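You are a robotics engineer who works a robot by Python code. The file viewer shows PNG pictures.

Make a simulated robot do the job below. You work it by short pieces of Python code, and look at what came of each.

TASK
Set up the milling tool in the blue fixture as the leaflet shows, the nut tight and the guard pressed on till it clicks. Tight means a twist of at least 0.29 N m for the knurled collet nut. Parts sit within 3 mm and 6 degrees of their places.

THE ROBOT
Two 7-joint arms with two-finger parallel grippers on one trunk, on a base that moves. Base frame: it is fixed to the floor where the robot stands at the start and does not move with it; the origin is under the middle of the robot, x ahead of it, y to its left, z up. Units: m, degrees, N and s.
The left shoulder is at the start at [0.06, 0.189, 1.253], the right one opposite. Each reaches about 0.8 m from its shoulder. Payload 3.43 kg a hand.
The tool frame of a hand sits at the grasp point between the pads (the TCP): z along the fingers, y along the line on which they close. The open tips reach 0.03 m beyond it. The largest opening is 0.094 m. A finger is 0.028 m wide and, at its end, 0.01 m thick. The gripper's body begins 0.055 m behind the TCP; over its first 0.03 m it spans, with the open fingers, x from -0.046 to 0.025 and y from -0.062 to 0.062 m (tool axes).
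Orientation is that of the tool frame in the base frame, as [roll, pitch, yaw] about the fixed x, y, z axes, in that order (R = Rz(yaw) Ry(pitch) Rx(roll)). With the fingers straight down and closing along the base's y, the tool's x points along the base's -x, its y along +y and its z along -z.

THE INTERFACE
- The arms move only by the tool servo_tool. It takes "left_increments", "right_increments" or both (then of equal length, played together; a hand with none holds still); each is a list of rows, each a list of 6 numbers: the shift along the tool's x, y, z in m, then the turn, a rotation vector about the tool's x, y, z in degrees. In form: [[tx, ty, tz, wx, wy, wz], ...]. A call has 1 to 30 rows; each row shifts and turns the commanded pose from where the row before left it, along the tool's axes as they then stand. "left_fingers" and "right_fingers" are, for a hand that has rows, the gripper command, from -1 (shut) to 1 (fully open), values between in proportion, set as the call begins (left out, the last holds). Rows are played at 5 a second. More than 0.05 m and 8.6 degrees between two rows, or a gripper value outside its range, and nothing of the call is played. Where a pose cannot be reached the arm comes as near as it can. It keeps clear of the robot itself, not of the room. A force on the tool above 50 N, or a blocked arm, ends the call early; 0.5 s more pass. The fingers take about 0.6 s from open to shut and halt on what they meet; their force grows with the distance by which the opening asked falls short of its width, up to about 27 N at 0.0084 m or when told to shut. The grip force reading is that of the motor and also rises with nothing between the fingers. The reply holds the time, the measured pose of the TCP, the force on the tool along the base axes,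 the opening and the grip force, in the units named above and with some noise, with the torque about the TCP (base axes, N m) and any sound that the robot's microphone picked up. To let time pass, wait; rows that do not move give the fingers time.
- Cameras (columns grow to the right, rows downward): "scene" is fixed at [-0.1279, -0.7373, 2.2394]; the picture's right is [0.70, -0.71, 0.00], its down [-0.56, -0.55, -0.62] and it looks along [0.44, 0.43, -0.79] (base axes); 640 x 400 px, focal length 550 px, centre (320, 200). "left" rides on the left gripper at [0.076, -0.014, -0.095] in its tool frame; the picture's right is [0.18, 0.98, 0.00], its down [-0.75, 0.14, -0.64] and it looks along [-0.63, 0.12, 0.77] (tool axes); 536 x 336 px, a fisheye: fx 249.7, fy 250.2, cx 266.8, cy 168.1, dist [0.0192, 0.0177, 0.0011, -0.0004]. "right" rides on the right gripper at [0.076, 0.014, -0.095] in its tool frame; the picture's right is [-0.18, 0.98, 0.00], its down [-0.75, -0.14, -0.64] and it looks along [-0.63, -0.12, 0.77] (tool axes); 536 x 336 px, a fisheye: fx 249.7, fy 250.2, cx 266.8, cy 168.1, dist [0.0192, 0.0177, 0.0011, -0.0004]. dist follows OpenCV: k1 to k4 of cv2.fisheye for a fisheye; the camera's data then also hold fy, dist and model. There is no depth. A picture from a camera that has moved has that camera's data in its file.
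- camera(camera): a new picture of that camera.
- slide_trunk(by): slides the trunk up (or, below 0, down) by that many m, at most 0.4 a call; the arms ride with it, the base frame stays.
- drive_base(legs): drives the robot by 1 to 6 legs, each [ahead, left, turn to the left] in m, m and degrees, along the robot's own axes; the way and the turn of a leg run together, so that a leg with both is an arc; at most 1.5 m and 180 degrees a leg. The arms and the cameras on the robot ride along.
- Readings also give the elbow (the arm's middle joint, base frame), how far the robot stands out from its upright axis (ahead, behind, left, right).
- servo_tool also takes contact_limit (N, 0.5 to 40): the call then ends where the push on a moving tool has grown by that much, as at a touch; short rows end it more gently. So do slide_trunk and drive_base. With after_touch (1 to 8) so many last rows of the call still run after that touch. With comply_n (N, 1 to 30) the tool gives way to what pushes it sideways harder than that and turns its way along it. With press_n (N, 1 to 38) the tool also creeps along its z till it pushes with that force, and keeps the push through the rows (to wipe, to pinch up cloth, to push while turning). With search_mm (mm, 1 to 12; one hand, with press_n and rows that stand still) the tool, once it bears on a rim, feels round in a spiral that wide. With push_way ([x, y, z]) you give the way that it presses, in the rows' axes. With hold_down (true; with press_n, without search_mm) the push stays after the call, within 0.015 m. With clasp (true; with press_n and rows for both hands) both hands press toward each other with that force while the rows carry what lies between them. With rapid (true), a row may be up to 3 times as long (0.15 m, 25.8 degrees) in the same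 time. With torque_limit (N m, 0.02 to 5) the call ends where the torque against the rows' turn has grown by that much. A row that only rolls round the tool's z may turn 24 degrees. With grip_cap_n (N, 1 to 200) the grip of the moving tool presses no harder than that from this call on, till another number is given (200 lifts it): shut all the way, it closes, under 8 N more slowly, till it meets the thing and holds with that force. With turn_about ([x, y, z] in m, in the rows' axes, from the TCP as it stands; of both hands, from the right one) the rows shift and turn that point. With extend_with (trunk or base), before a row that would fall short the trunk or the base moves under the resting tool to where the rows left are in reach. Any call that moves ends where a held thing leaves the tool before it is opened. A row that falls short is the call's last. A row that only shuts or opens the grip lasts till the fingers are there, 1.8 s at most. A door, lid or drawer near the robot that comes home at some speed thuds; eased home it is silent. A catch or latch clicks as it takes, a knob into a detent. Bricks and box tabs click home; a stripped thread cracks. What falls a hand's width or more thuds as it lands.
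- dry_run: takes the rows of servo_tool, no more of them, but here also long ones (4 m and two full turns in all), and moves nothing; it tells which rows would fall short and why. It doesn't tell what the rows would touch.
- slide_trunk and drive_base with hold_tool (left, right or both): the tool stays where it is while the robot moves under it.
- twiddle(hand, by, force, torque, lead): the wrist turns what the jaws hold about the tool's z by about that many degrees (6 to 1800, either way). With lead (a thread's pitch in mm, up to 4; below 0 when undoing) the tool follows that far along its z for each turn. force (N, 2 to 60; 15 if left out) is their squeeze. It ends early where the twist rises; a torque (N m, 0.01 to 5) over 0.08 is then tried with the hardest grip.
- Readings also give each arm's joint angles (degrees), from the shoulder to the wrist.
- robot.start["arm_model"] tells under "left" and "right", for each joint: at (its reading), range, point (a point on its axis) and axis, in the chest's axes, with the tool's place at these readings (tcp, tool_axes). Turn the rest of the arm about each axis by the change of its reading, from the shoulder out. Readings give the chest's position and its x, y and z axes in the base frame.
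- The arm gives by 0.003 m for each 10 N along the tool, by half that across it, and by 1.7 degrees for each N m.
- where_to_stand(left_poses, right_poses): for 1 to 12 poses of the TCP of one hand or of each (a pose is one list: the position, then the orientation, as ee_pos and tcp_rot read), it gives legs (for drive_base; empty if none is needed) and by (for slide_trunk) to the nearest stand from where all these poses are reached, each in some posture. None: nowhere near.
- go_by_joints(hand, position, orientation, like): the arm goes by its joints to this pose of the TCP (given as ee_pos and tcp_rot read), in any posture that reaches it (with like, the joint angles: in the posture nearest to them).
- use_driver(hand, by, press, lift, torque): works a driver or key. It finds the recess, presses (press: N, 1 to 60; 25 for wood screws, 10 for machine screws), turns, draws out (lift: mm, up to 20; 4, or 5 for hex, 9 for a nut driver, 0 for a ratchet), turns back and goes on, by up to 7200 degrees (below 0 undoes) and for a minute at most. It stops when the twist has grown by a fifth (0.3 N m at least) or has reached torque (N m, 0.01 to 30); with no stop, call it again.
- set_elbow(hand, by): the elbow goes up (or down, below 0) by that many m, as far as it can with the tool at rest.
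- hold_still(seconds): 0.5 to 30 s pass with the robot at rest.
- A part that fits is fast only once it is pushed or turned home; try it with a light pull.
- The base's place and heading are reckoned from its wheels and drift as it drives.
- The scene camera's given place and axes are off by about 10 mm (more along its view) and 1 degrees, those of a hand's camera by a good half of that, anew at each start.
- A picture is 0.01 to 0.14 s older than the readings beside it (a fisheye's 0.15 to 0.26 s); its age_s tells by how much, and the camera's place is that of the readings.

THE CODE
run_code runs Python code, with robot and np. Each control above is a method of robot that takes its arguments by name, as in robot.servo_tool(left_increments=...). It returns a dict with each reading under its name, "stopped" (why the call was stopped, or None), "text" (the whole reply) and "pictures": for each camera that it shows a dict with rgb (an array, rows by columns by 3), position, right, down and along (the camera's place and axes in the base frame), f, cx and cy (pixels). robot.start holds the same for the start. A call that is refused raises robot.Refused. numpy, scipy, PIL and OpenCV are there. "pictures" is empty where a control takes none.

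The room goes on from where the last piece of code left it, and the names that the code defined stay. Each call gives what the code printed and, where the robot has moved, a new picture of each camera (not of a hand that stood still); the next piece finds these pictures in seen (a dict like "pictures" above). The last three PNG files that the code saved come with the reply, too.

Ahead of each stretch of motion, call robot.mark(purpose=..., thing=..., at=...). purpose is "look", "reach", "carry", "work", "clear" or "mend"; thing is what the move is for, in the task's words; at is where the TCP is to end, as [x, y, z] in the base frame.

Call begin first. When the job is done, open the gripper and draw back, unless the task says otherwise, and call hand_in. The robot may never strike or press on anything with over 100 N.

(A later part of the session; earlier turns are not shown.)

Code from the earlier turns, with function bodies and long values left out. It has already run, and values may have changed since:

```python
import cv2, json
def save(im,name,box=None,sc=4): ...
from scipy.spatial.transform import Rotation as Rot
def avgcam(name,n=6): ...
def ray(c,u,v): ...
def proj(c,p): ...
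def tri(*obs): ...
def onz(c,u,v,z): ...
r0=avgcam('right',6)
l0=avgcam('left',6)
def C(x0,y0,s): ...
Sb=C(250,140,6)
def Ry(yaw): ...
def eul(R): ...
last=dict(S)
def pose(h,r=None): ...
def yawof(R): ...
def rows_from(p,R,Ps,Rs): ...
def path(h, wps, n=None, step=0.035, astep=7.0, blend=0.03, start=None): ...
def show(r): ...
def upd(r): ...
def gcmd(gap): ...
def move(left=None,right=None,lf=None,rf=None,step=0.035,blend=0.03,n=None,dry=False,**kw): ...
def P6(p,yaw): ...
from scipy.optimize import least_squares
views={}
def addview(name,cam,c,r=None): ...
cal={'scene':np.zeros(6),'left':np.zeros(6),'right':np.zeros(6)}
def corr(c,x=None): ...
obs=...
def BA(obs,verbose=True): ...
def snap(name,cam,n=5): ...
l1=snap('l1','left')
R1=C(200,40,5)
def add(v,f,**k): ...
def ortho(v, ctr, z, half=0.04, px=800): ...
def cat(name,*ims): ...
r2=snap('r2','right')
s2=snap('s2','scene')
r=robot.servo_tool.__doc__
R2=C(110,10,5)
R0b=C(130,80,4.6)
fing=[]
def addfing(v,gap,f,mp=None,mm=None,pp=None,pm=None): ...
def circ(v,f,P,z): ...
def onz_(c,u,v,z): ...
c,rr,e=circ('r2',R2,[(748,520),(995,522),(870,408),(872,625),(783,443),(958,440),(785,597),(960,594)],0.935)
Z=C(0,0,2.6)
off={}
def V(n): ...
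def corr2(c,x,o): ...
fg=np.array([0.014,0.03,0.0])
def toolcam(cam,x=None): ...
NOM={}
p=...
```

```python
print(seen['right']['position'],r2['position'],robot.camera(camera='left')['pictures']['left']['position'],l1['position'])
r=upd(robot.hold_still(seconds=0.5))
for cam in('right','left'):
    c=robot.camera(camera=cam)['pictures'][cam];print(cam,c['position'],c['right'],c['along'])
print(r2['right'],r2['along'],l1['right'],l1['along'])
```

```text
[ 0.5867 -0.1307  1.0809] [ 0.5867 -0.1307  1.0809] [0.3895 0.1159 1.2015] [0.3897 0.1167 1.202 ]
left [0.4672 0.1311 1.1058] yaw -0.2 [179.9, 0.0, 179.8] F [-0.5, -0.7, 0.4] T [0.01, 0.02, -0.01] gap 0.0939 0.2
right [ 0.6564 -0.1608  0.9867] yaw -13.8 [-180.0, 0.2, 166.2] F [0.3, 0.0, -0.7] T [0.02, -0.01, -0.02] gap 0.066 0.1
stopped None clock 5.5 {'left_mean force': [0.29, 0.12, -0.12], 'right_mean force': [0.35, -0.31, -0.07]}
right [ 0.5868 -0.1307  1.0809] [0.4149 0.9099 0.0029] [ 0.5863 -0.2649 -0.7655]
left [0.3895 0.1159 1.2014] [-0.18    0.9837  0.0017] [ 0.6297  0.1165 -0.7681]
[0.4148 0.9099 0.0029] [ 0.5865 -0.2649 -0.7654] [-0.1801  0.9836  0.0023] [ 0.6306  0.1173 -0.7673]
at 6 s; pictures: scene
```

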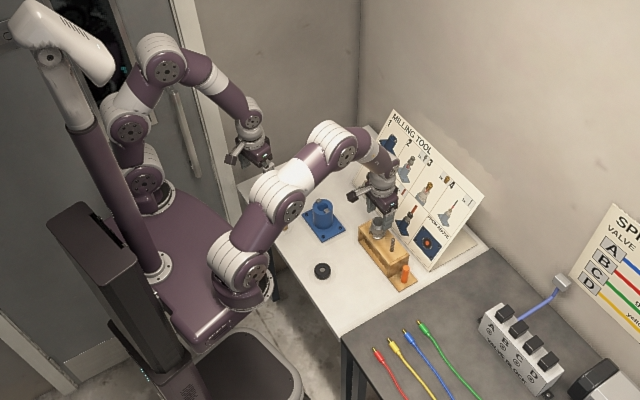

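```python
def Mnom(cam):
    a=np.radians(10.62)*(1 if cam=='right' else -1);s,c_=np.sin(np.radians(40)),np.cos(np.radians(40))
    return np.array([[-np.sin(a),np.cos(a),0],[-c_*np.cos(a),-c_*np.sin(a),-s],[-s*np.cos(a),-s*np.sin(a),c_]]).T
NOM={'right':np.array([0.076,0.0142,-0.0952]),'left':np.array([0.076,-0.0142,-0.0952])}
def tcp_cam(c,cam):
    M=np.stack([c['right'],c['down'],c['along']],1);U,_,Vt=np.linalg.svd(M);R=U@Vt@Mnom(cam).T
    return c['position']-R@NOM[cam],R
for n,v in views.items():
    if v['cam']!='scene':
        v['read']=v.get('read',v['tcp']);v['tcp']=tcp_cam(v,v['cam']);print(n,v['tcp'][0].round(4),eul(v['tcp'][1]).round(2),v['read'][0])
def cpose(h): return tcp_cam(robot.camera(camera=h)['pictures'][h],h)
def addview(name,cam,c,r=None):
    c=dict(c);c['cam']=cam
    if cam!='scene': c['tcp']=tcp_cam(c,cam);c['read']=pose(cam);c['gap']=last[cam+'_finger_gap']
    views[name]=c
def toolcam(cam,x=None):
    d=dict(views[cam[0]+'0']);d['right'],d['down'],d['along']=Mnom(cam).T;d['position']=NOM[cam];return corr(d,x)
def BA(obs,verbose=True,vs=0.0005):
    global fg
    names=[n for n in obs if len(obs[n])>1];cams=['scene','left','right']
    hv=sorted({o[0] for n in names for o in obs[n] if o[0][0]!='s'})
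    P0=[tri(*[(V(v),a,b) for v,a,b in obs[n]])[0] for n in names]
    sig=np.r_[[.01,.01,.02],[.0175]*3,[.005]*3,[.01]*3,[.005]*3,[.01]*3,[.001,.001,.0007]]
    sig=np.r_[sig,np.concatenate([[.002,.002,.0007,.001,.001,.004] if v[1:]=='0' else [vs]*3+[.001]*3 for v in hv])]
    N=len(sig);byv={}
    for i,n in enumerate(names):
        for v,a,b in obs[n]: byv.setdefault(v,[]).append((i,a,b))
    byv={v:np.array(a) for v,a in byv.items()}
    def res(x):
        out=[x[:N]/sig];X=x[N:].reshape(-1,3)
        for v,a in byv.items():
            c=views[v];o=x[21+6*hv.index(v):][:6] if v in hv else None
            out.append(((proj(corr2(c,x[6*cams.index(c['cam']):][:6],o),X[a[:,0].astype(int)])-a[:,1:])/0.5).ravel())
        tc={cam:toolcam(cam,x[6*cams.index(cam):][:6]) for cam in('left','right')}
        for v,g,sx,sy,a,b in fing: out.append((proj(tc[views[v]['cam']],np.array([sx*(.014+x[18]),sy*(g/2+x[20]),.03+x[19]]))[0]-(a,b))/0.6)
        return np.concatenate(out)
    s=least_squares(res,np.r_[np.concatenate([cal[c] for c in cams]),np.zeros(N-18),np.ravel(P0)],loss='soft_l1',f_scale=2,x_scale=0.01)
    sd=np.sqrt(np.abs(np.diag(np.linalg.inv(s.jac.T@s.jac))))
    for i,c in enumerate(cams):
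        cal[c]=s.x[6*i:6*i+6];print(c,(cal[c][:3]*1e3).round(1),np.degrees(cal[c][3:]).round(2),'+-',(sd[6*i:6*i+3]*1e3).round(1))
    fg=s.x[18:21]+[.014,.03,0];print('finger',fg.round(4),'res',(s.fun[-2*len(fing):]*.6).round(1))
    for i,v in enumerate(hv): off[v]=s.x[21+6*i:27+6*i]
    print({v:(off[v][:3]*1e3).round(1).tolist() for v in hv})
    pts={}
    for i,n in enumerate(names):
        pts[n]=s.x[N+3*i:N+3+3*i]
        if verbose is True or (verbose and n in verbose):print(n,pts[n].round(4),(sd[N+3*i:N+3+3*i]*1e3).round(1),[(v,round(float(np.linalg.norm(proj(V(v),pts[n])[0]-(a,b))),1)) for v,a,b in obs[n]])
    return pts
pts=BA(obs)
cat('a.png',ortho('r2',pts['holder'],pts['cutfoot'][2]+.016,px=700),ortho('r2',pts['holder'],pts['holder'][2],px=700))
save(l0['rgb'],'b.png',(130,80,430,245),4.6)
```

```text
r0 [ 0.3515 -0.2194  1.1513] [-1.8000e+02 -5.0000e-02  1.7995e+02] [ 0.3513 -0.2191  1.151 ]
l0 [0.3363 0.0926 1.1062] [-1.7993e+02 -9.0000e-02  1.7996e+02] [0.3366 0.0929 1.1047]
r1 [ 0.479  -0.1818  1.1515] [-1.7989e+02 -1.2000e-01  1.7979e+02] [ 0.4795 -0.1805  1.1533]
l1 [0.4655 0.1308 1.1067] [ 1.7989e+02 -1.3000e-01  1.7976e+02] [0.4652 0.1316 1.1054]
r2 [ 0.6573 -0.1625  0.9858] [1.7985e+02 9.0000e-02 1.6611e+02] [ 0.6563 -0.1608  0.9868]
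scene [-2.5  2.   8.4] [ 0.77 -0.81  0.93] +- [8.1 8.  7. ]
left [ 4.7  3.1 -6.4] [-0.76  0.41  0.53] +- [2.9 2.6 2.7]
right [-4.6  0.2  9.2] [ 0.01  0.34 -0.86] +- [0.5 0.8 1.8]
finger [0.0134 0.03   0.0005] res [ 0.2 -0.1  0.5  1.9 -0.2  0.2 -0.2 -0.6 -0.1 -0.4 -0.6 -0.9  0.2  0.2
  0.2  0.3]
{'l0': [-1.1, 1.1, -0.1], 'l1': [0.0, -0.0, 0.1], 'r0': [-2.0, 0.0, -0.3], 'r1': [0.3, 0.3, 0.2], 'r2': [-0.1, -0.3, -0.1]}
guard [ 0.6278 -0.298   0.8746] [1.2 1.2 2.2] [('s0', 0.1), ('r0', 0.2), ('l0', 0.4), ('r1', 0.2), ('l1', 0.1), ('r2', 0.2)]
collet [0.5172 0.1053 0.8358] [1.6 1.7 3.2] [('s0', 0.1), ('r0', 0.4), ('l0', 0.1), ('r1', 0.2), ('l1', 0.2)]
nut [ 0.4818 -0.1035  0.8184] [1.3 1.1 2.8] [('s0', 0.8), ('r0', 0.2), ('l0', 0.2), ('l1', 0.3), ('r1', 0.3)]
holder [ 0.6621 -0.1577  0.933 ] [1.3 0.7 2.4] [('s0', 0.4), ('r0', 0.3), ('r1', 0.2), ('l1', 0.5), ('r2', 0.1)]
cutter [ 0.6445 -0.2295  0.9325] [1.2 0.9 2.1] [('s0', 0.1), ('r0', 0.4), ('l0', 0.7), ('r1', 0.3), ('l1', 0.1), ('r2', 0.1)]
cutfoot [ 0.6454 -0.2293  0.8765] [1.2 1.  2.4] [('s0', 0.4), ('r0', 0.0), ('r1', 0.1), ('l1', 0.5), ('r2', 0.3)]
st0 [ 0.5902 -0.3107  0.8013] [1.3 1.3 2.5] [('s0', 0.5), ('r0', 0.4), ('l0', 0.3), ('r1', 0.1), ('l1', 0.1), ('r2', 0.2)]
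st1 [ 0.6024 -0.2599  0.8753] [1.1 1.2 2.3] [('s0', 0.5), ('r0', 1.1), ('l0', 1.3), ('l1', 0.7), ('r2', 0.4)]
st2 [ 0.6417 -0.1007  0.8746] [1.3 1.  2.8] [('s0', 0.8), ('r0', 0.5), ('r1', 0.1), ('l1', 2.1), ('r2', 0.9)]
pl0 [0.5899 0.0999 0.8042] [1.8 1.7 3.4] [('r0', 0.0), ('l0', 0.4), ('r1', 0.5), ('l1', 0.2), ('s1', 0.3)]
pl1 [ 0.644  -0.0469  0.8055] [1.4 1.3 3. ] [('s0', 0.3), ('l0', 1.2), ('r1', 0.5), ('r2', 0.7)]
tc [ 0.3662 -0.2823  0.7945] [1.6 1.6 3.1] [('s0', 0.6), ('r0', 0.7), ('l0', 1.4)]
pl2 [ 0.5605 -0.024   0.7991] [1.5 1.3 3.1] [('r1', 0.2), ('l1', 0.1), ('l0', 0.1), ('s1', 0.4)]
sA [ 0.5729 -0.016   0.8103] [1.6 1.3 3. ] [('r1', 0.2), ('l1', 0.1), ('l0', 0.1), ('s1', 0.3)]
sB [0.5979 0.0845 0.8106] [1.8 1.6 3.4] [('r1', 0.3), ('l1', 0.2), ('l0', 0.2), ('s1', 0.4)]
keyL [0.6218 0.0493 0.8916] [1.8 1.4 3. ] [('r1', 0.3), ('l1', 0.2), ('s2', 0.3)]
blk [0.729  0.1884 0.8378] [3.  2.4 4. ] [('r1', 0.4), ('l1', 0.2), ('s1', 0.3)]
pl3 [0.6751 0.0775 0.807 ] [1.6 1.6 2.7] [('l1', 0.3), ('l0', 0.5), ('r2', 0.1)]
sC [0.6627 0.0682 0.8081] [5.  1.7 6.5] [('l1', 0.0), ('l0', 0.0)]
sD [ 0.6363 -0.0317  0.8102] [1.4 1.3 2.8] [('l0', 0.2), ('s1', 0.4), ('r2', 0.1)]
keyR [ 0.6047 -0.001   0.8999] [20.5 18.5 36. ] [('s2', 0.5), ('r1', 0.2)]
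at 6 s; pictures: a.png, b.png
```

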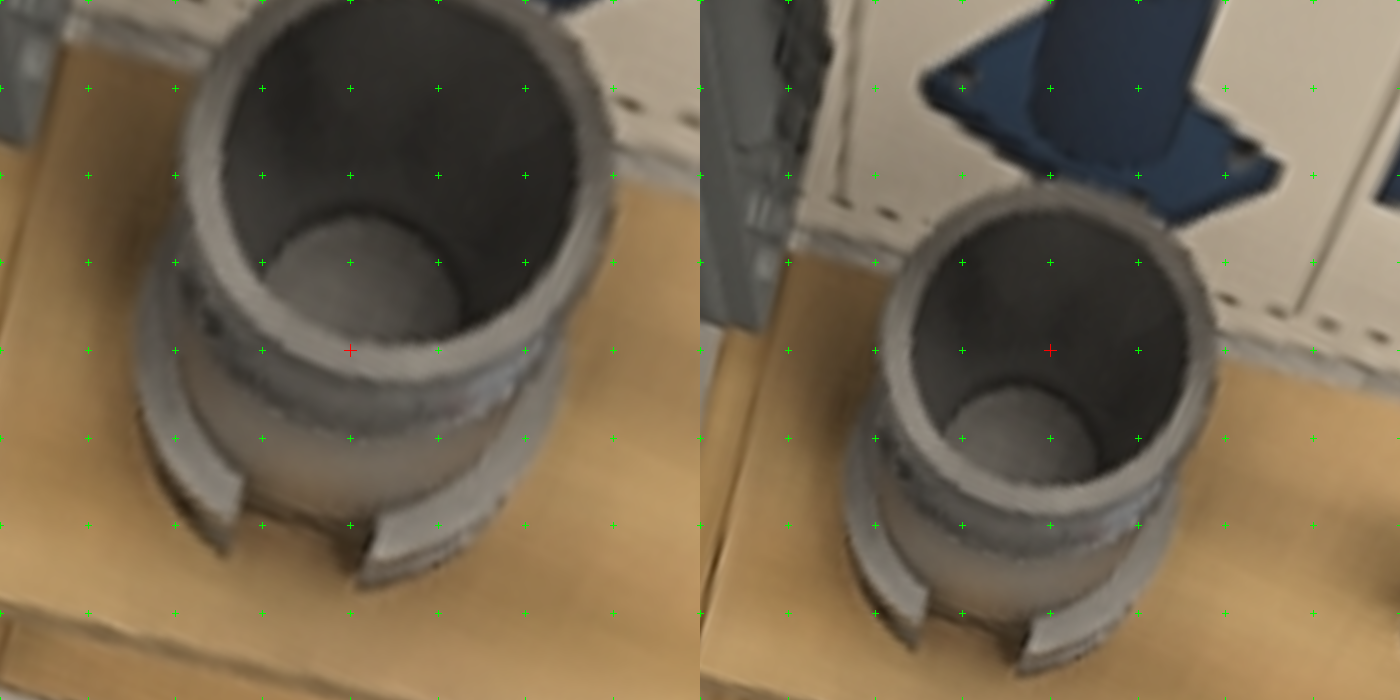

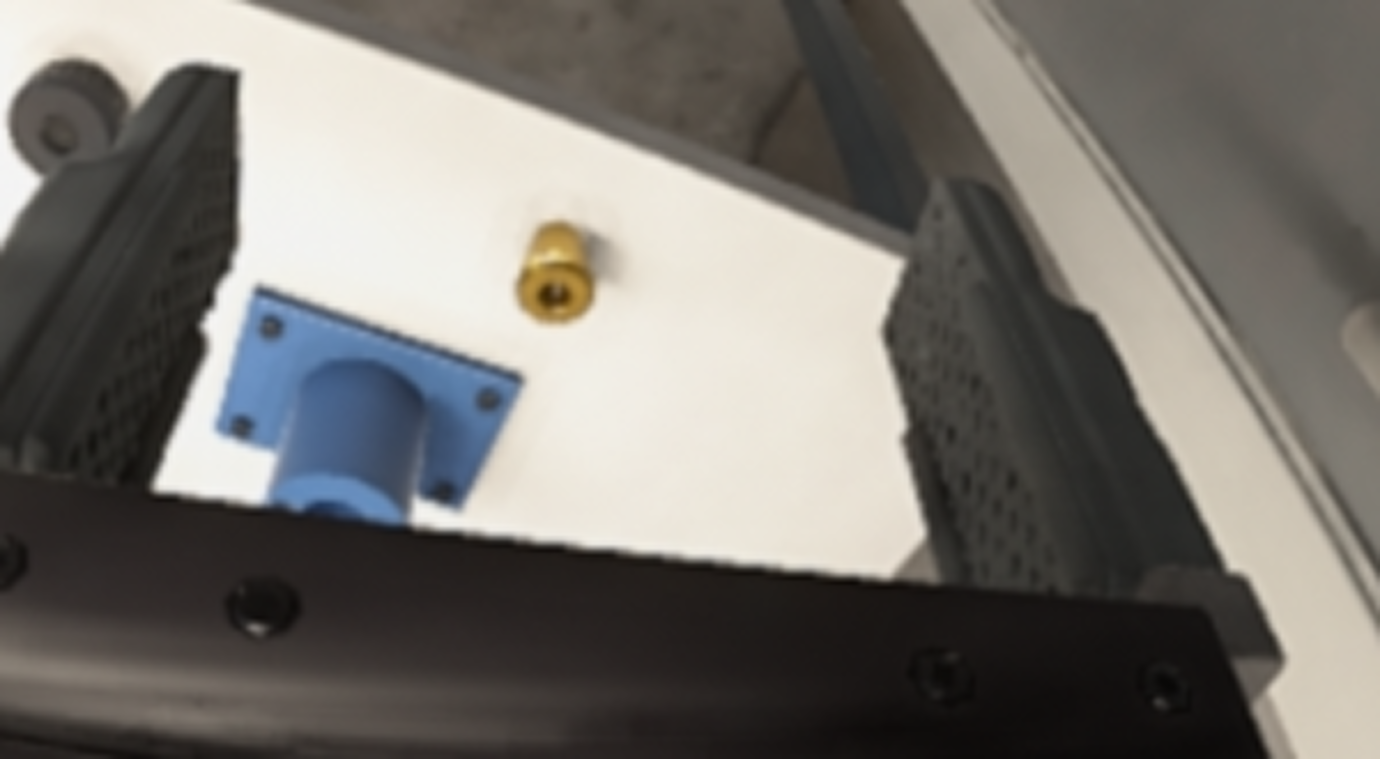

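```python
addfing('l0',0.0939,R0b,(238,72),(239,250),(933,177),(882,331))
_pose=pose
def move(left=None,right=None,lf=None,rf=None,step=0.035,blend=0.03,n=None,dry=False,**kw):
    W={h:w for h,w in(('left',left),('right',right)) if w is not None}
    st={h:cpose(h) for h in W}
    n=n or max(len(path(h,w,step=step,blend=blend,start=st[h])) for h,w in W.items())
    a={h+'_increments':path(h,w,n=n,step=step,blend=blend,start=st[h]) for h,w in W.items()}
    if dry: print(n,robot.dry_run(**a)['text']);return
    if lf is not None:a['left_fingers']=lf
    if rf is not None:a['right_fingers']=rf
    r=upd(robot.servo_tool(**a,**kw))
    for h in W:
        p,R=cpose(h);print('  cam-pose',h,p.round(4),'yaw %.1f'%yawof(R),'z',R[:,2].round(4))
    return r
robot.mark(purpose='reach',thing='tool holder',at=[0.662,-0.158,0.928])
move(right=[((0.6618,-0.158,0.968),-14.5),((0.6621,-0.1577,0.928),-14.5)],n=6)
r3=snap('r3','right')
save(r3['rgb'],'a.png',None,2.6)
cat('b.png',ortho('r3',pts['holder'],pts['cutfoot'][2]+.016,px=700),ortho('r3',pts['holder'],pts['holder'][2],px=700))
```

```text
left [0.467  0.1312 1.1058] yaw -0.2 [179.9, 0.0, 179.8] F [-0.4, -0.2, -0.6] T [0.02, 0.0, 0.05] gap 0.0939 0.1
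right [ 0.6614 -0.1542  0.9264] yaw -14.9 [-180.0, 0.0, 165.1] F [0.3, 0.2, 0.0] T [0.02, -0.02, -0.01] gap 0.066 0.1
stopped None clock 7.2 {"right joints allow a turn about the tool's z of": [150.0, -180.0]}
  cam-pose right [ 0.662  -0.1543  0.9244] yaw -14.8 z [-0.001   0.0016 -1.    ]
at 7 s; pictures: scene, right, a.png, b.png
```

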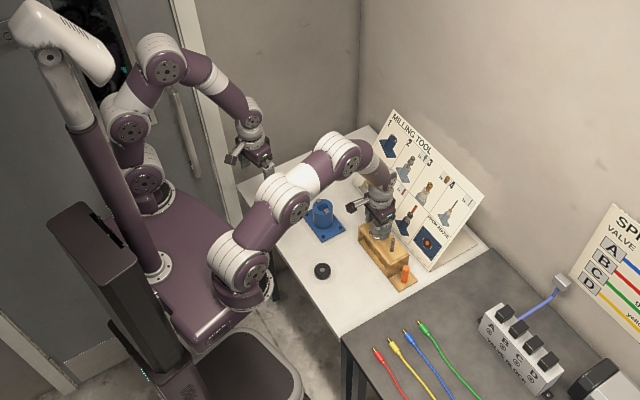

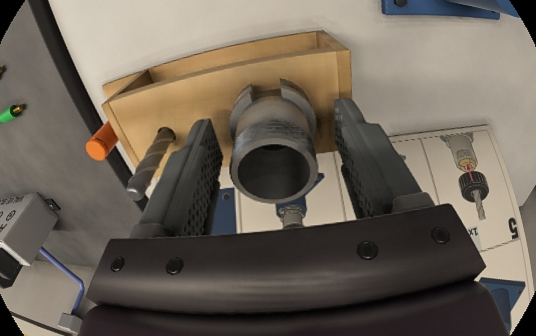

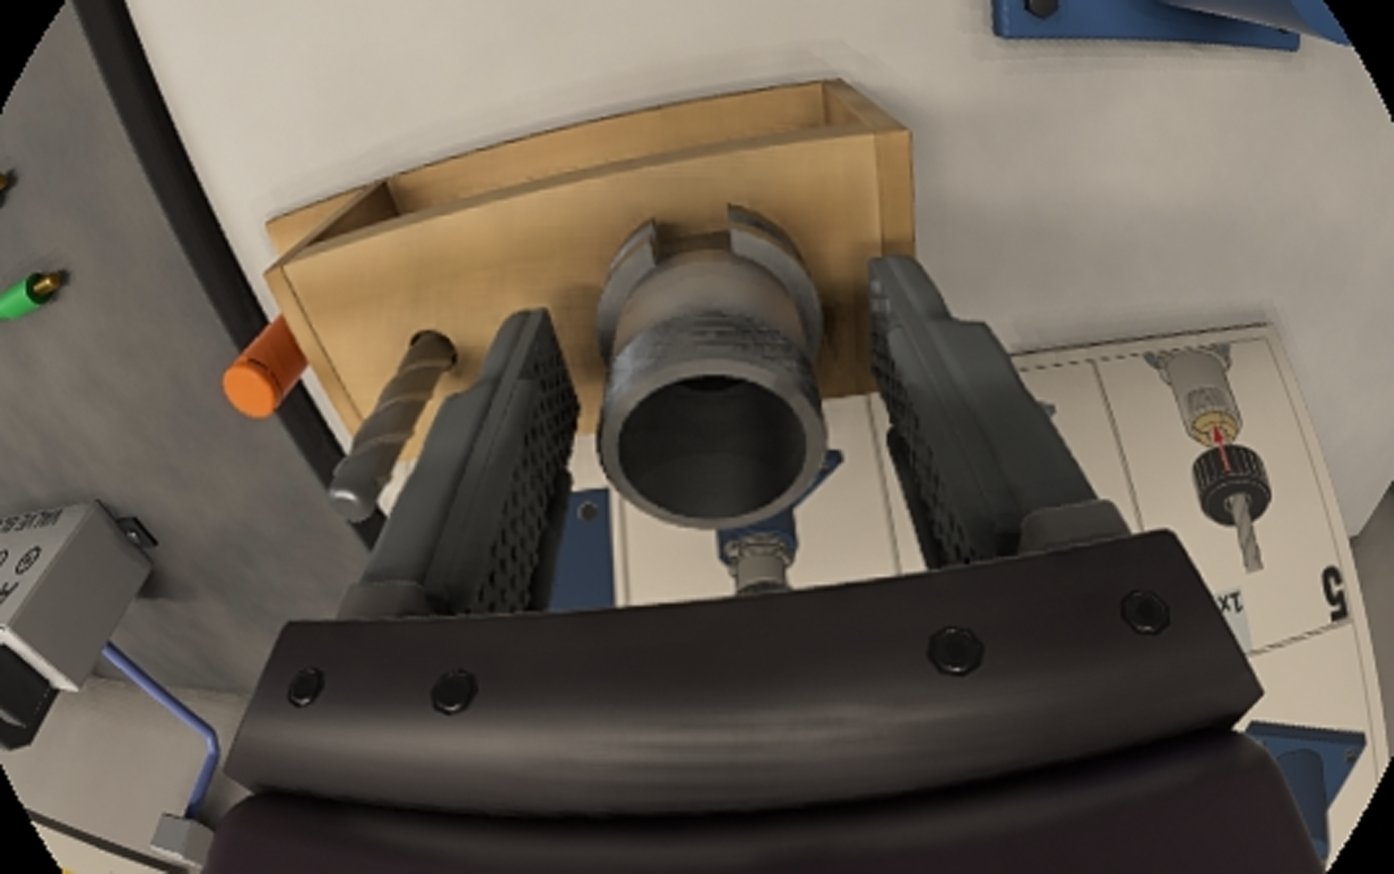

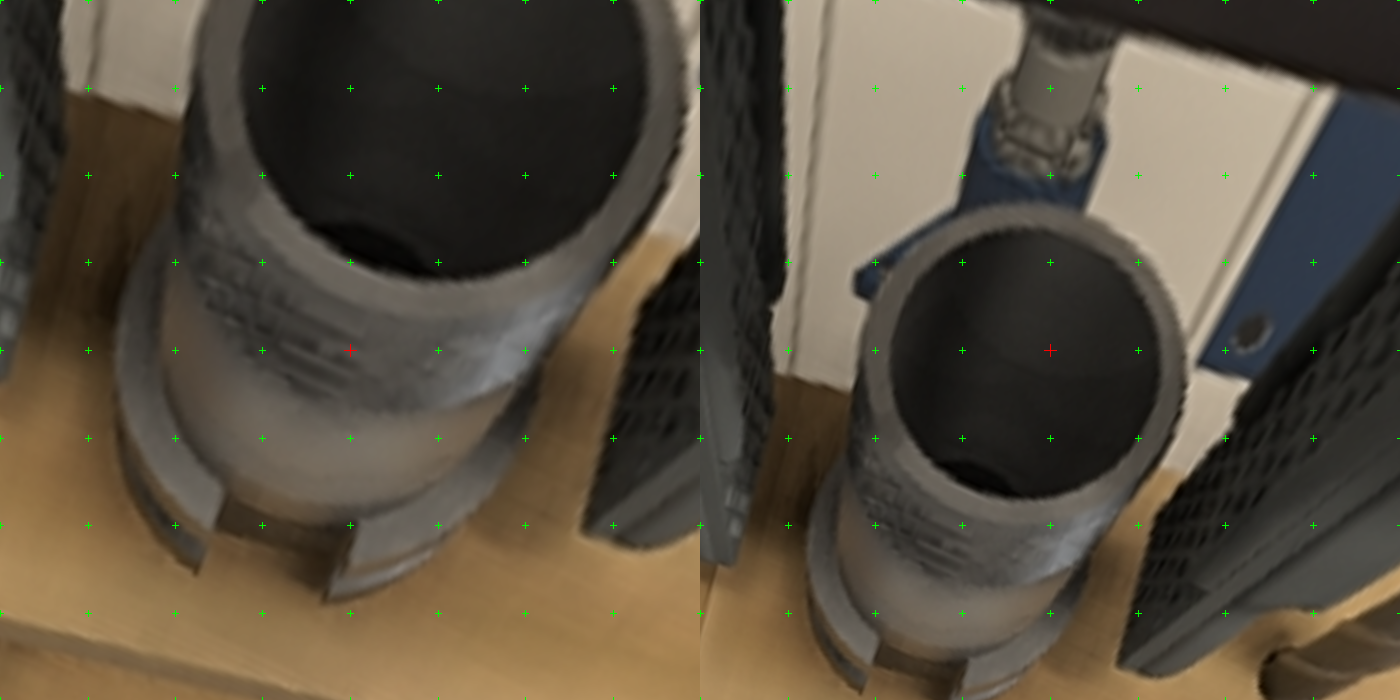

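```python
def ofit(v,ctr,z,P,half=0.04,px=700,x0=0):
    q=np.array([[ctr[0]+half-(b+.5)/px*2*half,ctr[1]+half-(a-x0+.5)/px*2*half] for a,b in P])
    s=np.linalg.lstsq(np.c_[2*q,np.ones(len(q))],(q**2).sum(1),rcond=None)[0];r=np.sqrt(s[2]+s[:2]@s[:2])
    return np.r_[s[:2],z],r
def edgefit(v,ctr,r0,w=0.002,sign=0,ang=(0,360),it=3,ch=None):
    # fit a level circle to the strongest radial edge near radius r0
    c=np.array(ctr,float);im=views[v]['rgb'].astype(np.float32);g=im.mean(2) if ch is None else im@np.float32(ch)
    A=np.radians(np.arange(ang[0],ang[1],4.));cam=V(v)
    for k in range(it):
        rs=r0+np.linspace(-w,w,41)
        X=np.stack([c[0]+np.outer(np.cos(A),rs),c[1]+np.outer(np.sin(A),rs),np.full((len(A),41),c[2])],-1)
        uv=proj(cam,X.reshape(-1,3)).astype(np.float32).reshape(len(A),41,2)
        pr=cv2.remap(g,uv[...,0],uv[...,1],cv2.INTER_CUBIC);pr=cv2.GaussianBlur(pr,(7,1),1.5)
        d=np.gradient(pr,axis=1);d=np.abs(d) if sign==0 else d*sign
        j=d[:,2:-2].argmax(1)+2;q=X[np.arange(len(A)),j,:2]
        s=least_squares(lambda x:np.linalg.norm(q-x[:2],axis=1)-x[2],[*c[:2],r0],loss='cauchy',f_scale=0.0002)
        c[:2]=s.x[:2];r0=s.x[2];w=max(w*.6,0.001)
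    return c,r0,float(np.median(np.abs(s.fun)))
h0=pts['holder']
c3=edgefit('r3',h0+[-.0012,.0029,0],0.0155,sign=1);c2=edgefit('r2',h0,0.0155,sign=1);print(c2,c3)
obs['holder']=[o for o in obs['holder'] if o[0]!='r2']+[('r2',*proj(V('r2'),c2[0])[0]),('r3',*proj(V('r3'),c3[0])[0])]
save(r3['rgb'],'a.png',(80,0,360,190),5)
save(r3['rgb'],'b.png',(356,0,536,140),6);save(r2['rgb'],'c.png',(356,0,536,140),6)
```

```text
(array([ 0.66227238, -0.15768617,  0.93295299]), np.float64(0.01598322322976428), 0.00010849282540672037) (array([ 0.66053968, -0.1548863 ,  0.93295299]), np.float64(0.015548494397917619), 9.318013283678671e-05)
at 7 s; pictures: a.png, b.png, c.png
```

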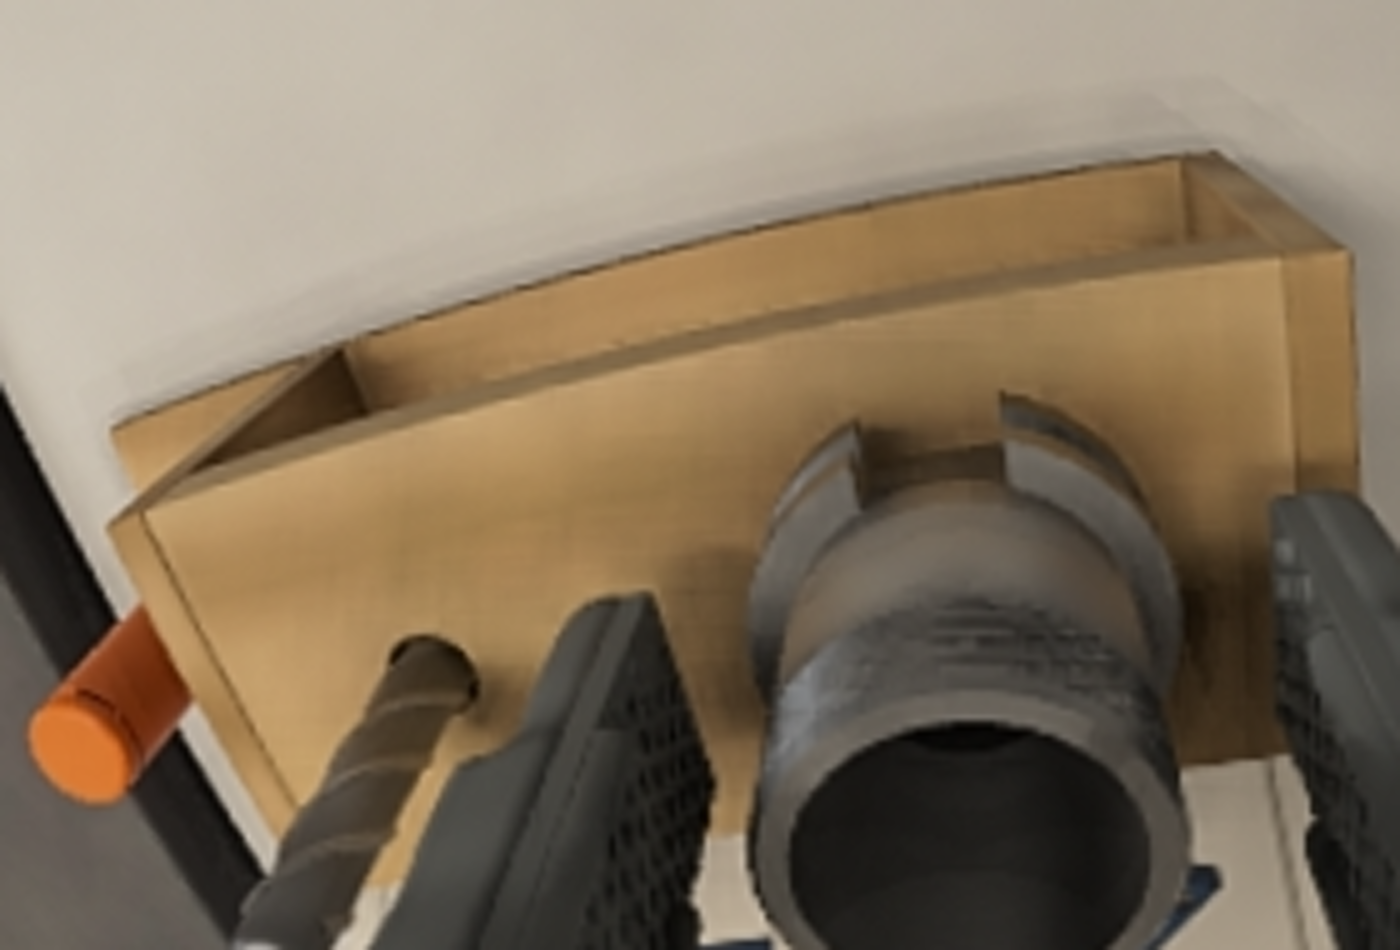

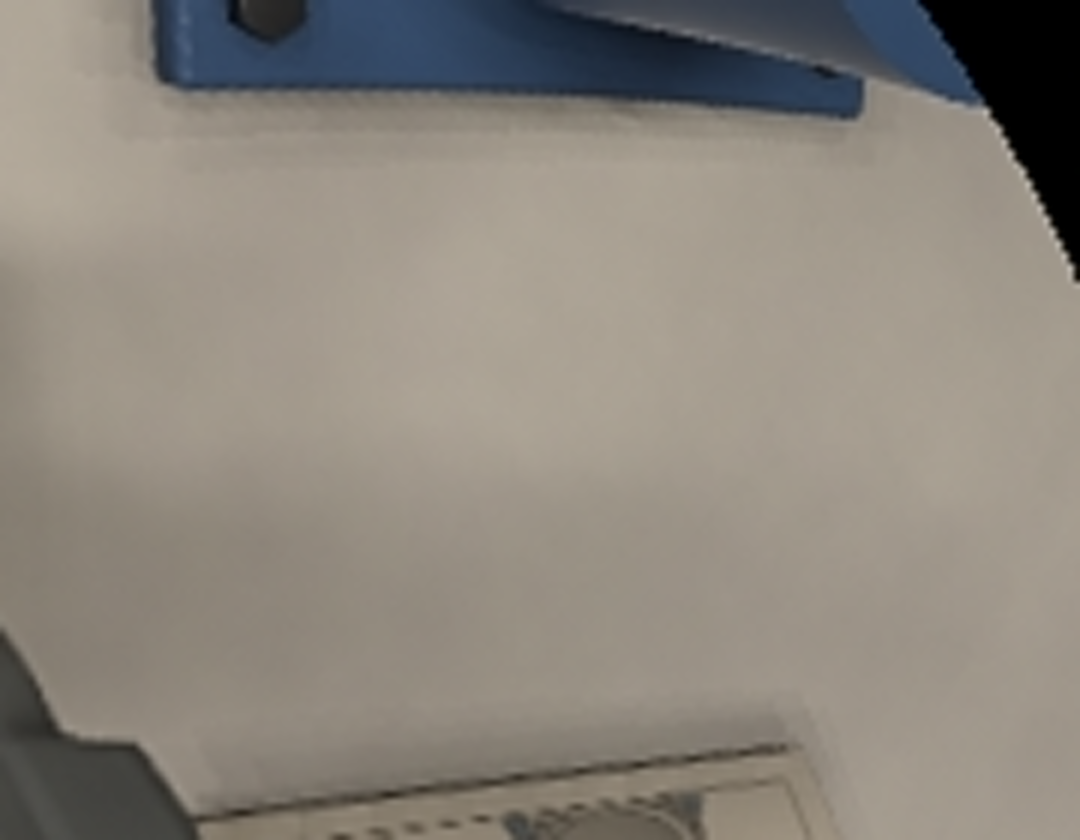

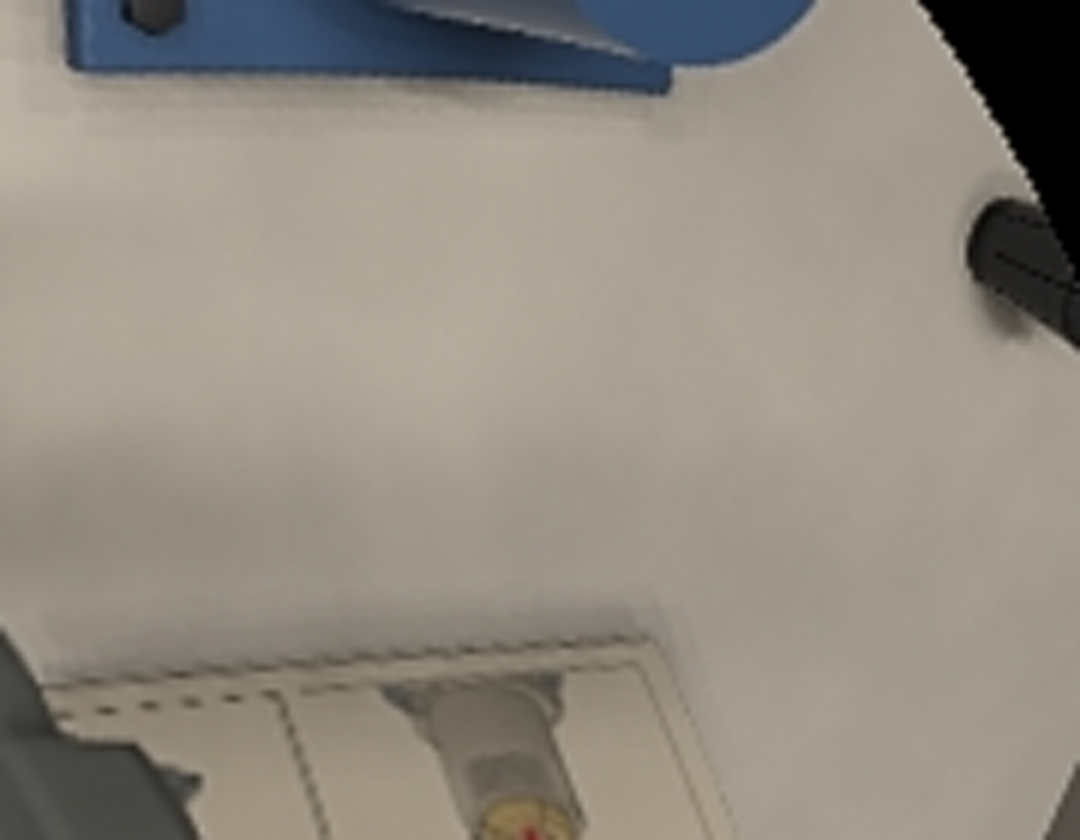

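```python
R3=C(80,0,5);Q6=C(356,0,6)
add('r3',R3,guard=(80,748),st0=(111,430),st1=(107,526),st2=(1351,251),st3=(1282,258),st4=(145,512),slA=(856,421),slB=(1001,392),st5=(1183,160))
add('r2',R2,st3=(1091,137),st4=(208,307),slA=(784,249),slB=(888,231),st5=(1024,78))
add('r3',Q6,pl1=(165,84),sD=(270,10),pl3=(860,119),lf=(800,744));add('r2',Q6,lf=(655,637))
add('r3',Z,cutter=(351,501))
pts=BA(obs,verbose=['holder','guard','cutter','slA','slB','st0','st1','st2','st3','sD','pl1','pl3'],vs=0.0015)
def intool(v,p):
    c=views[v];o=off.get(v,np.zeros(6));P,R=c['tcp'];R=Rot.from_rotvec(o[3:]).as_matrix()@R;return R.T@(p-P-o[:3])
print(intool('r3',pts['holder']),intool('r2',pts['holder']),intool('r3',pts['slA']),intool('r3',pts['slB']))
for v in('r2','r3'):print(v,views[v]['tcp'][0]+off[v][:3],views[v]['tcp'][0],views[v]['read'][0],np.degrees(off[v][3:]))
```

```text
scene [-0.9  2.1  4.1] [ 0.78 -0.89  1.15] +- [8.1 8.  7.1]
left [ 4.7  4.6 -9.5] [-0.55  0.7   0.83] +- [0.7 1.  1.9]
right [-4.9  0.9  9.1] [ 0.32  0.4  -0.74] +- [0.6 0.9 1.8]
finger [0.0135 0.0301 0.0005] res [ 0.3  0.   0.6  2.2 -0.3 -0.  -0.2 -0.5  0.  -0.3 -0.5 -0.5 -0.  -0.1
  0.1  0.3 -0.2  0.2 -0.1 -1.1  1.   0.2 -0.6  0.3]
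{'l0': [-0.5, 0.8, -0.0], 'l1': [1.3, 0.0, -0.1], 'r0': [-1.8, 0.2, -0.0], 'r1': [0.8, 0.5, 0.5], 'r2': [-0.3, 0.1, -1.1], 'r3': [-0.5, -1.3, 1.1]}
guard [ 0.6272 -0.2976  0.8722] [1.5 1.5 2.5] [('s0', 0.1), ('r0', 0.4), ('l0', 0.5), ('r1', 0.1), ('l1', 0.2), ('r2', 0.2), ('r3', 0.6)]
holder [ 0.6621 -0.1572  0.9316] [1.6 1.  2.4] [('s0', 0.4), ('r0', 0.2), ('r1', 0.1), ('l1', 0.5), ('r2', 0.1), ('r3', 0.1)]
cutter [ 0.6447 -0.2292  0.9305] [1.5 1.2 2.3] [('s0', 0.2), ('r0', 0.4), ('l0', 0.5), ('r1', 0.2), ('l1', 0.3), ('r2', 0.7), ('r3', 0.4)]
st0 [ 0.589  -0.3101  0.7998] [1.6 1.6 2.7] [('s0', 0.5), ('r0', 0.5), ('l0', 0.1), ('r1', 0.2), ('l1', 0.2), ('r2', 0.4), ('r3', 0.7)]
st1 [ 0.6016 -0.2594  0.874 ] [1.4 1.4 2.4] [('s0', 0.4), ('r0', 1.1), ('l0', 1.3), ('l1', 0.8), ('r2', 0.2), ('r3', 0.2)]
st2 [ 0.6416 -0.0995  0.8734] [1.6 1.1 2.9] [('s0', 0.9), ('r0', 0.7), ('r1', 0.2), ('l1', 2.3), ('r2', 0.4), ('r3', 0.4)]
pl1 [ 0.6435 -0.0459  0.8035] [1.7 1.4 3.2] [('s0', 0.2), ('l0', 1.5), ('r1', 0.8), ('r2', 0.3), ('r3', 0.5)]
pl3 [0.6751 0.0796 0.8065] [1.8 1.5 2.9] [('l1', 0.4), ('l0', 0.5), ('r2', 0.3), ('r3', 0.4)]
sD [ 0.6361 -0.0302  0.8089] [1.6 1.3 2.9] [('l0', 0.2), ('s1', 0.4), ('r2', 0.2), ('r3', 0.2)]
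st3 [ 0.6402 -0.1071  0.8722] [2.8 1.7 8.5] [('r3', 0.1), ('r2', 0.1)]
slA [ 0.6377 -0.1592  0.8781] [2.  1.3 5.1] [('r3', 0.3), ('r2', 0.5)]
slB [ 0.6425 -0.1432  0.8743] [2.3 1.1 6. ] [('r3', 0.2), ('r2', 0.2)]
[-0.00097513 -0.00142119 -0.00615901] [-0.00360289  0.00616813  0.05310613] [ 0.02205544 -0.00964328  0.04732827] [0.02146856 0.00707747 0.05120749]
r2 [ 0.65700923 -0.16245034  0.98469703] [ 0.65727266 -0.16251269  0.98577833] [ 0.6563 -0.1608  0.9868] [ 0.00025587 -0.00025067  0.01196104]
r3 [ 0.66151249 -0.15557427  0.92545746] [ 0.66196648 -0.1542641   0.92437589] [ 0.6614 -0.1542  0.9264] [ 0.00444244 -0.00359125  0.00772661]
at 7 s; pictures: none, as the robot has not moved
```

```python
def rel(h,rows,f=None,**kw):
    a={h+'_increments':[[float(x) for x in (list(r)+[0]*6)[:6]] for r in rows]}
    if f is not None:a[h+'_fingers']=f
    r=upd(robot.servo_tool(**a,**kw));p,R=cpose(h);print('  cam-pose',h,p.round(4),'yaw %.1f'%yawof(R),'z',R[:,2].round(4));return r
r=rel('right',[[-0.001,-0.0014,-0.001],[0],[0],[0]],f=-1)
r4=snap('r4','right');save(r4['rgb'],'a.png',(160,40,400,230),5)
```

```text
left [0.4675 0.1309 1.1057] yaw -0.2 [179.8, 0.0, 179.8] F [0.2, -0.2, 1.0] T [-0.03, 0.02, -0.03] gap 0.0939 0.1
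right [ 0.6615 -0.1567  0.927 ] yaw -14.9 [-179.8, 0.1, 165.1] F [0.4, -0.6, -0.1] T [0.02, -0.02, -0.01] gap 0.0396 27.1
stopped None clock 8.8 {'left_mean force': [-0.05, -0.16, 0.11], 'right_mean force': [0.19, -0.14, -0.01], "right joints allow a turn about the tool's z of": [150.0, -180.0]}
  cam-pose right [ 0.6618 -0.157   0.9257] yaw -14.8 z [-6.0e-04 -3.1e-03 -1.0e+00]
at 9 s; pictures: scene, right, a.png
```

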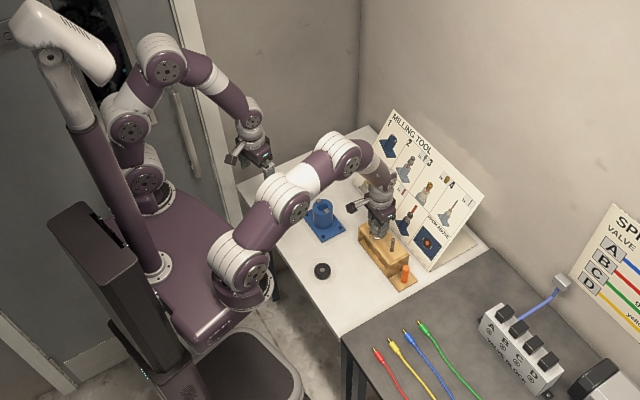

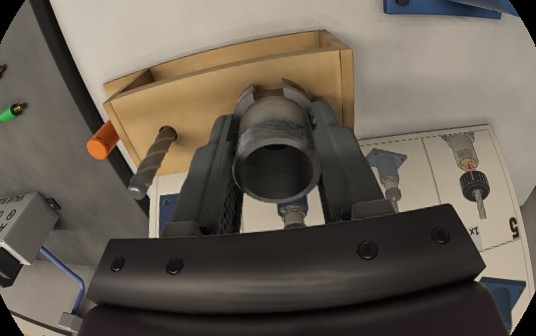

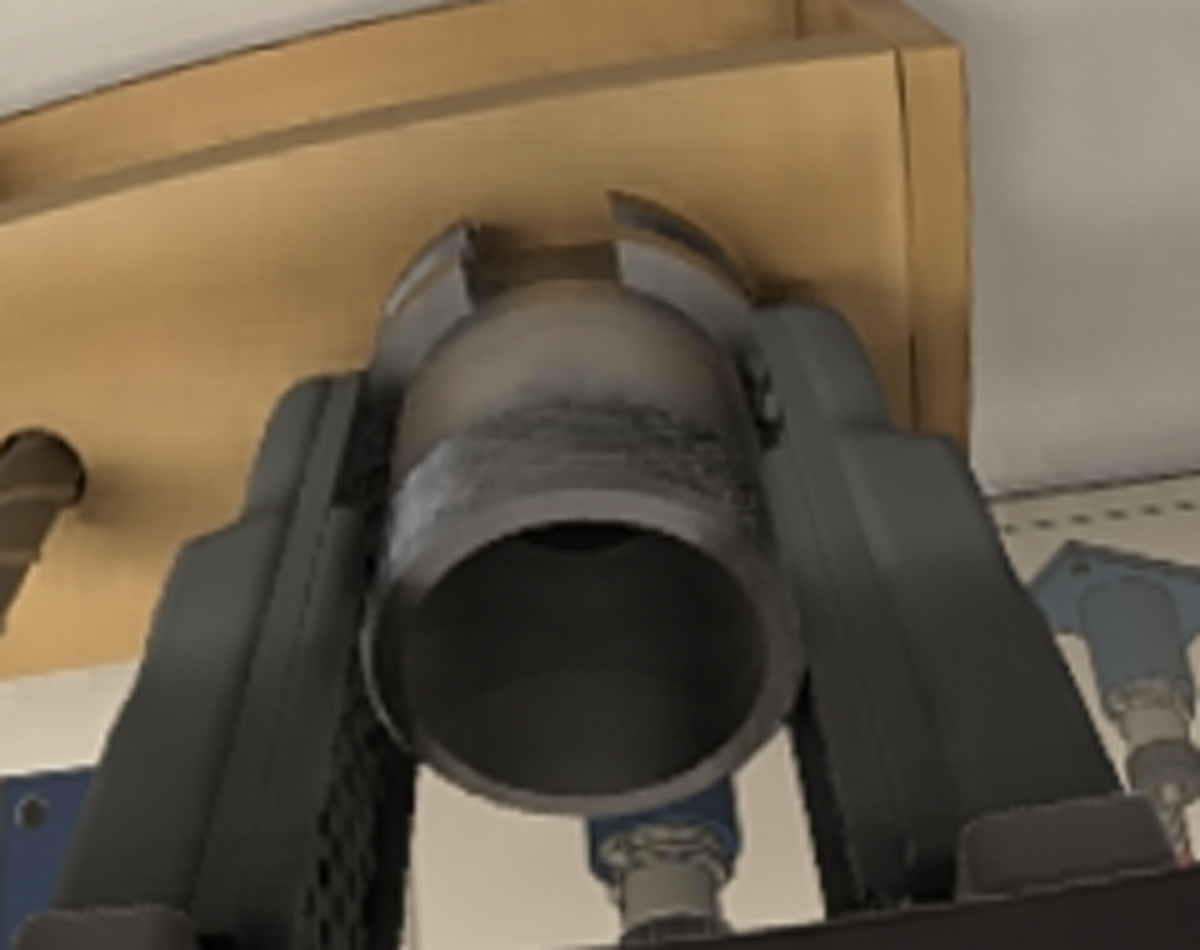

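```python
FX=(pts['sA']+pts['sB']+pts['sC']+pts['sD'])/4;print(FX,(pts['sB']+pts['sD'])/2)
p,R=cpose('right')
wp=[((p[0],p[1],1.04),-14.8),((0.617,0.027,1.04),75.4),((0.617,0.027,1.02),75.4)]
move(right=wp,step=0.03,blend=0.025,dry=True)
```

```text
[0.61723231 0.0279852  0.80869183] [0.61693103 0.02811598 0.80921257]
19 every row is in reach
at 9 s; pictures: scene
```

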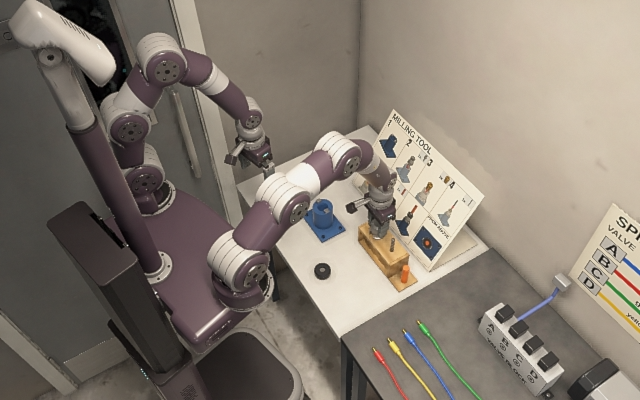

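```python
robot.mark(purpose='carry',thing='tool holder',at=[0.617,0.028,0.934])
wp=[((p[0],p[1],1.04),-14.8),((0.617,0.028,1.04),75.4),((0.617,0.028,1.022),75.4)]
move(right=wp,step=0.027,blend=0.025)
r5=snap('r5','right');l5=snap('l5','left');s5=snap('s5','scene')
save(r5['rgb'],'a.png',(160,0,400,210),5);save(l5['rgb'],'b.png',(100,40,340,240),5);save(s5['rgb'],'c.png',(250,120,440,290),6)
```

```text
left [0.4668 0.1322 1.106 ] yaw -0.2 [179.9, 0.0, 179.8] F [-0.2, 0.0, 0.4] T [-0.02, 0.01, -0.03] gap 0.0939 0.1
right [0.6165 0.0289 1.0238] yaw 75.4 [-180.0, 0.0, -104.6] F [0.4, -0.2, -5.5] T [-0.02, -0.01, 0.0] gap 0.0396 26.4
stopped None clock 14.0 {"right joints allow a turn about the tool's z of": [220.0, -120.0]}
  cam-pose right [0.617  0.0282 1.0227] yaw 75.5 z [-0.0017 -0.0017 -1.    ]
at 14 s; pictures: scene, right, a.png, b.png, c.png
```

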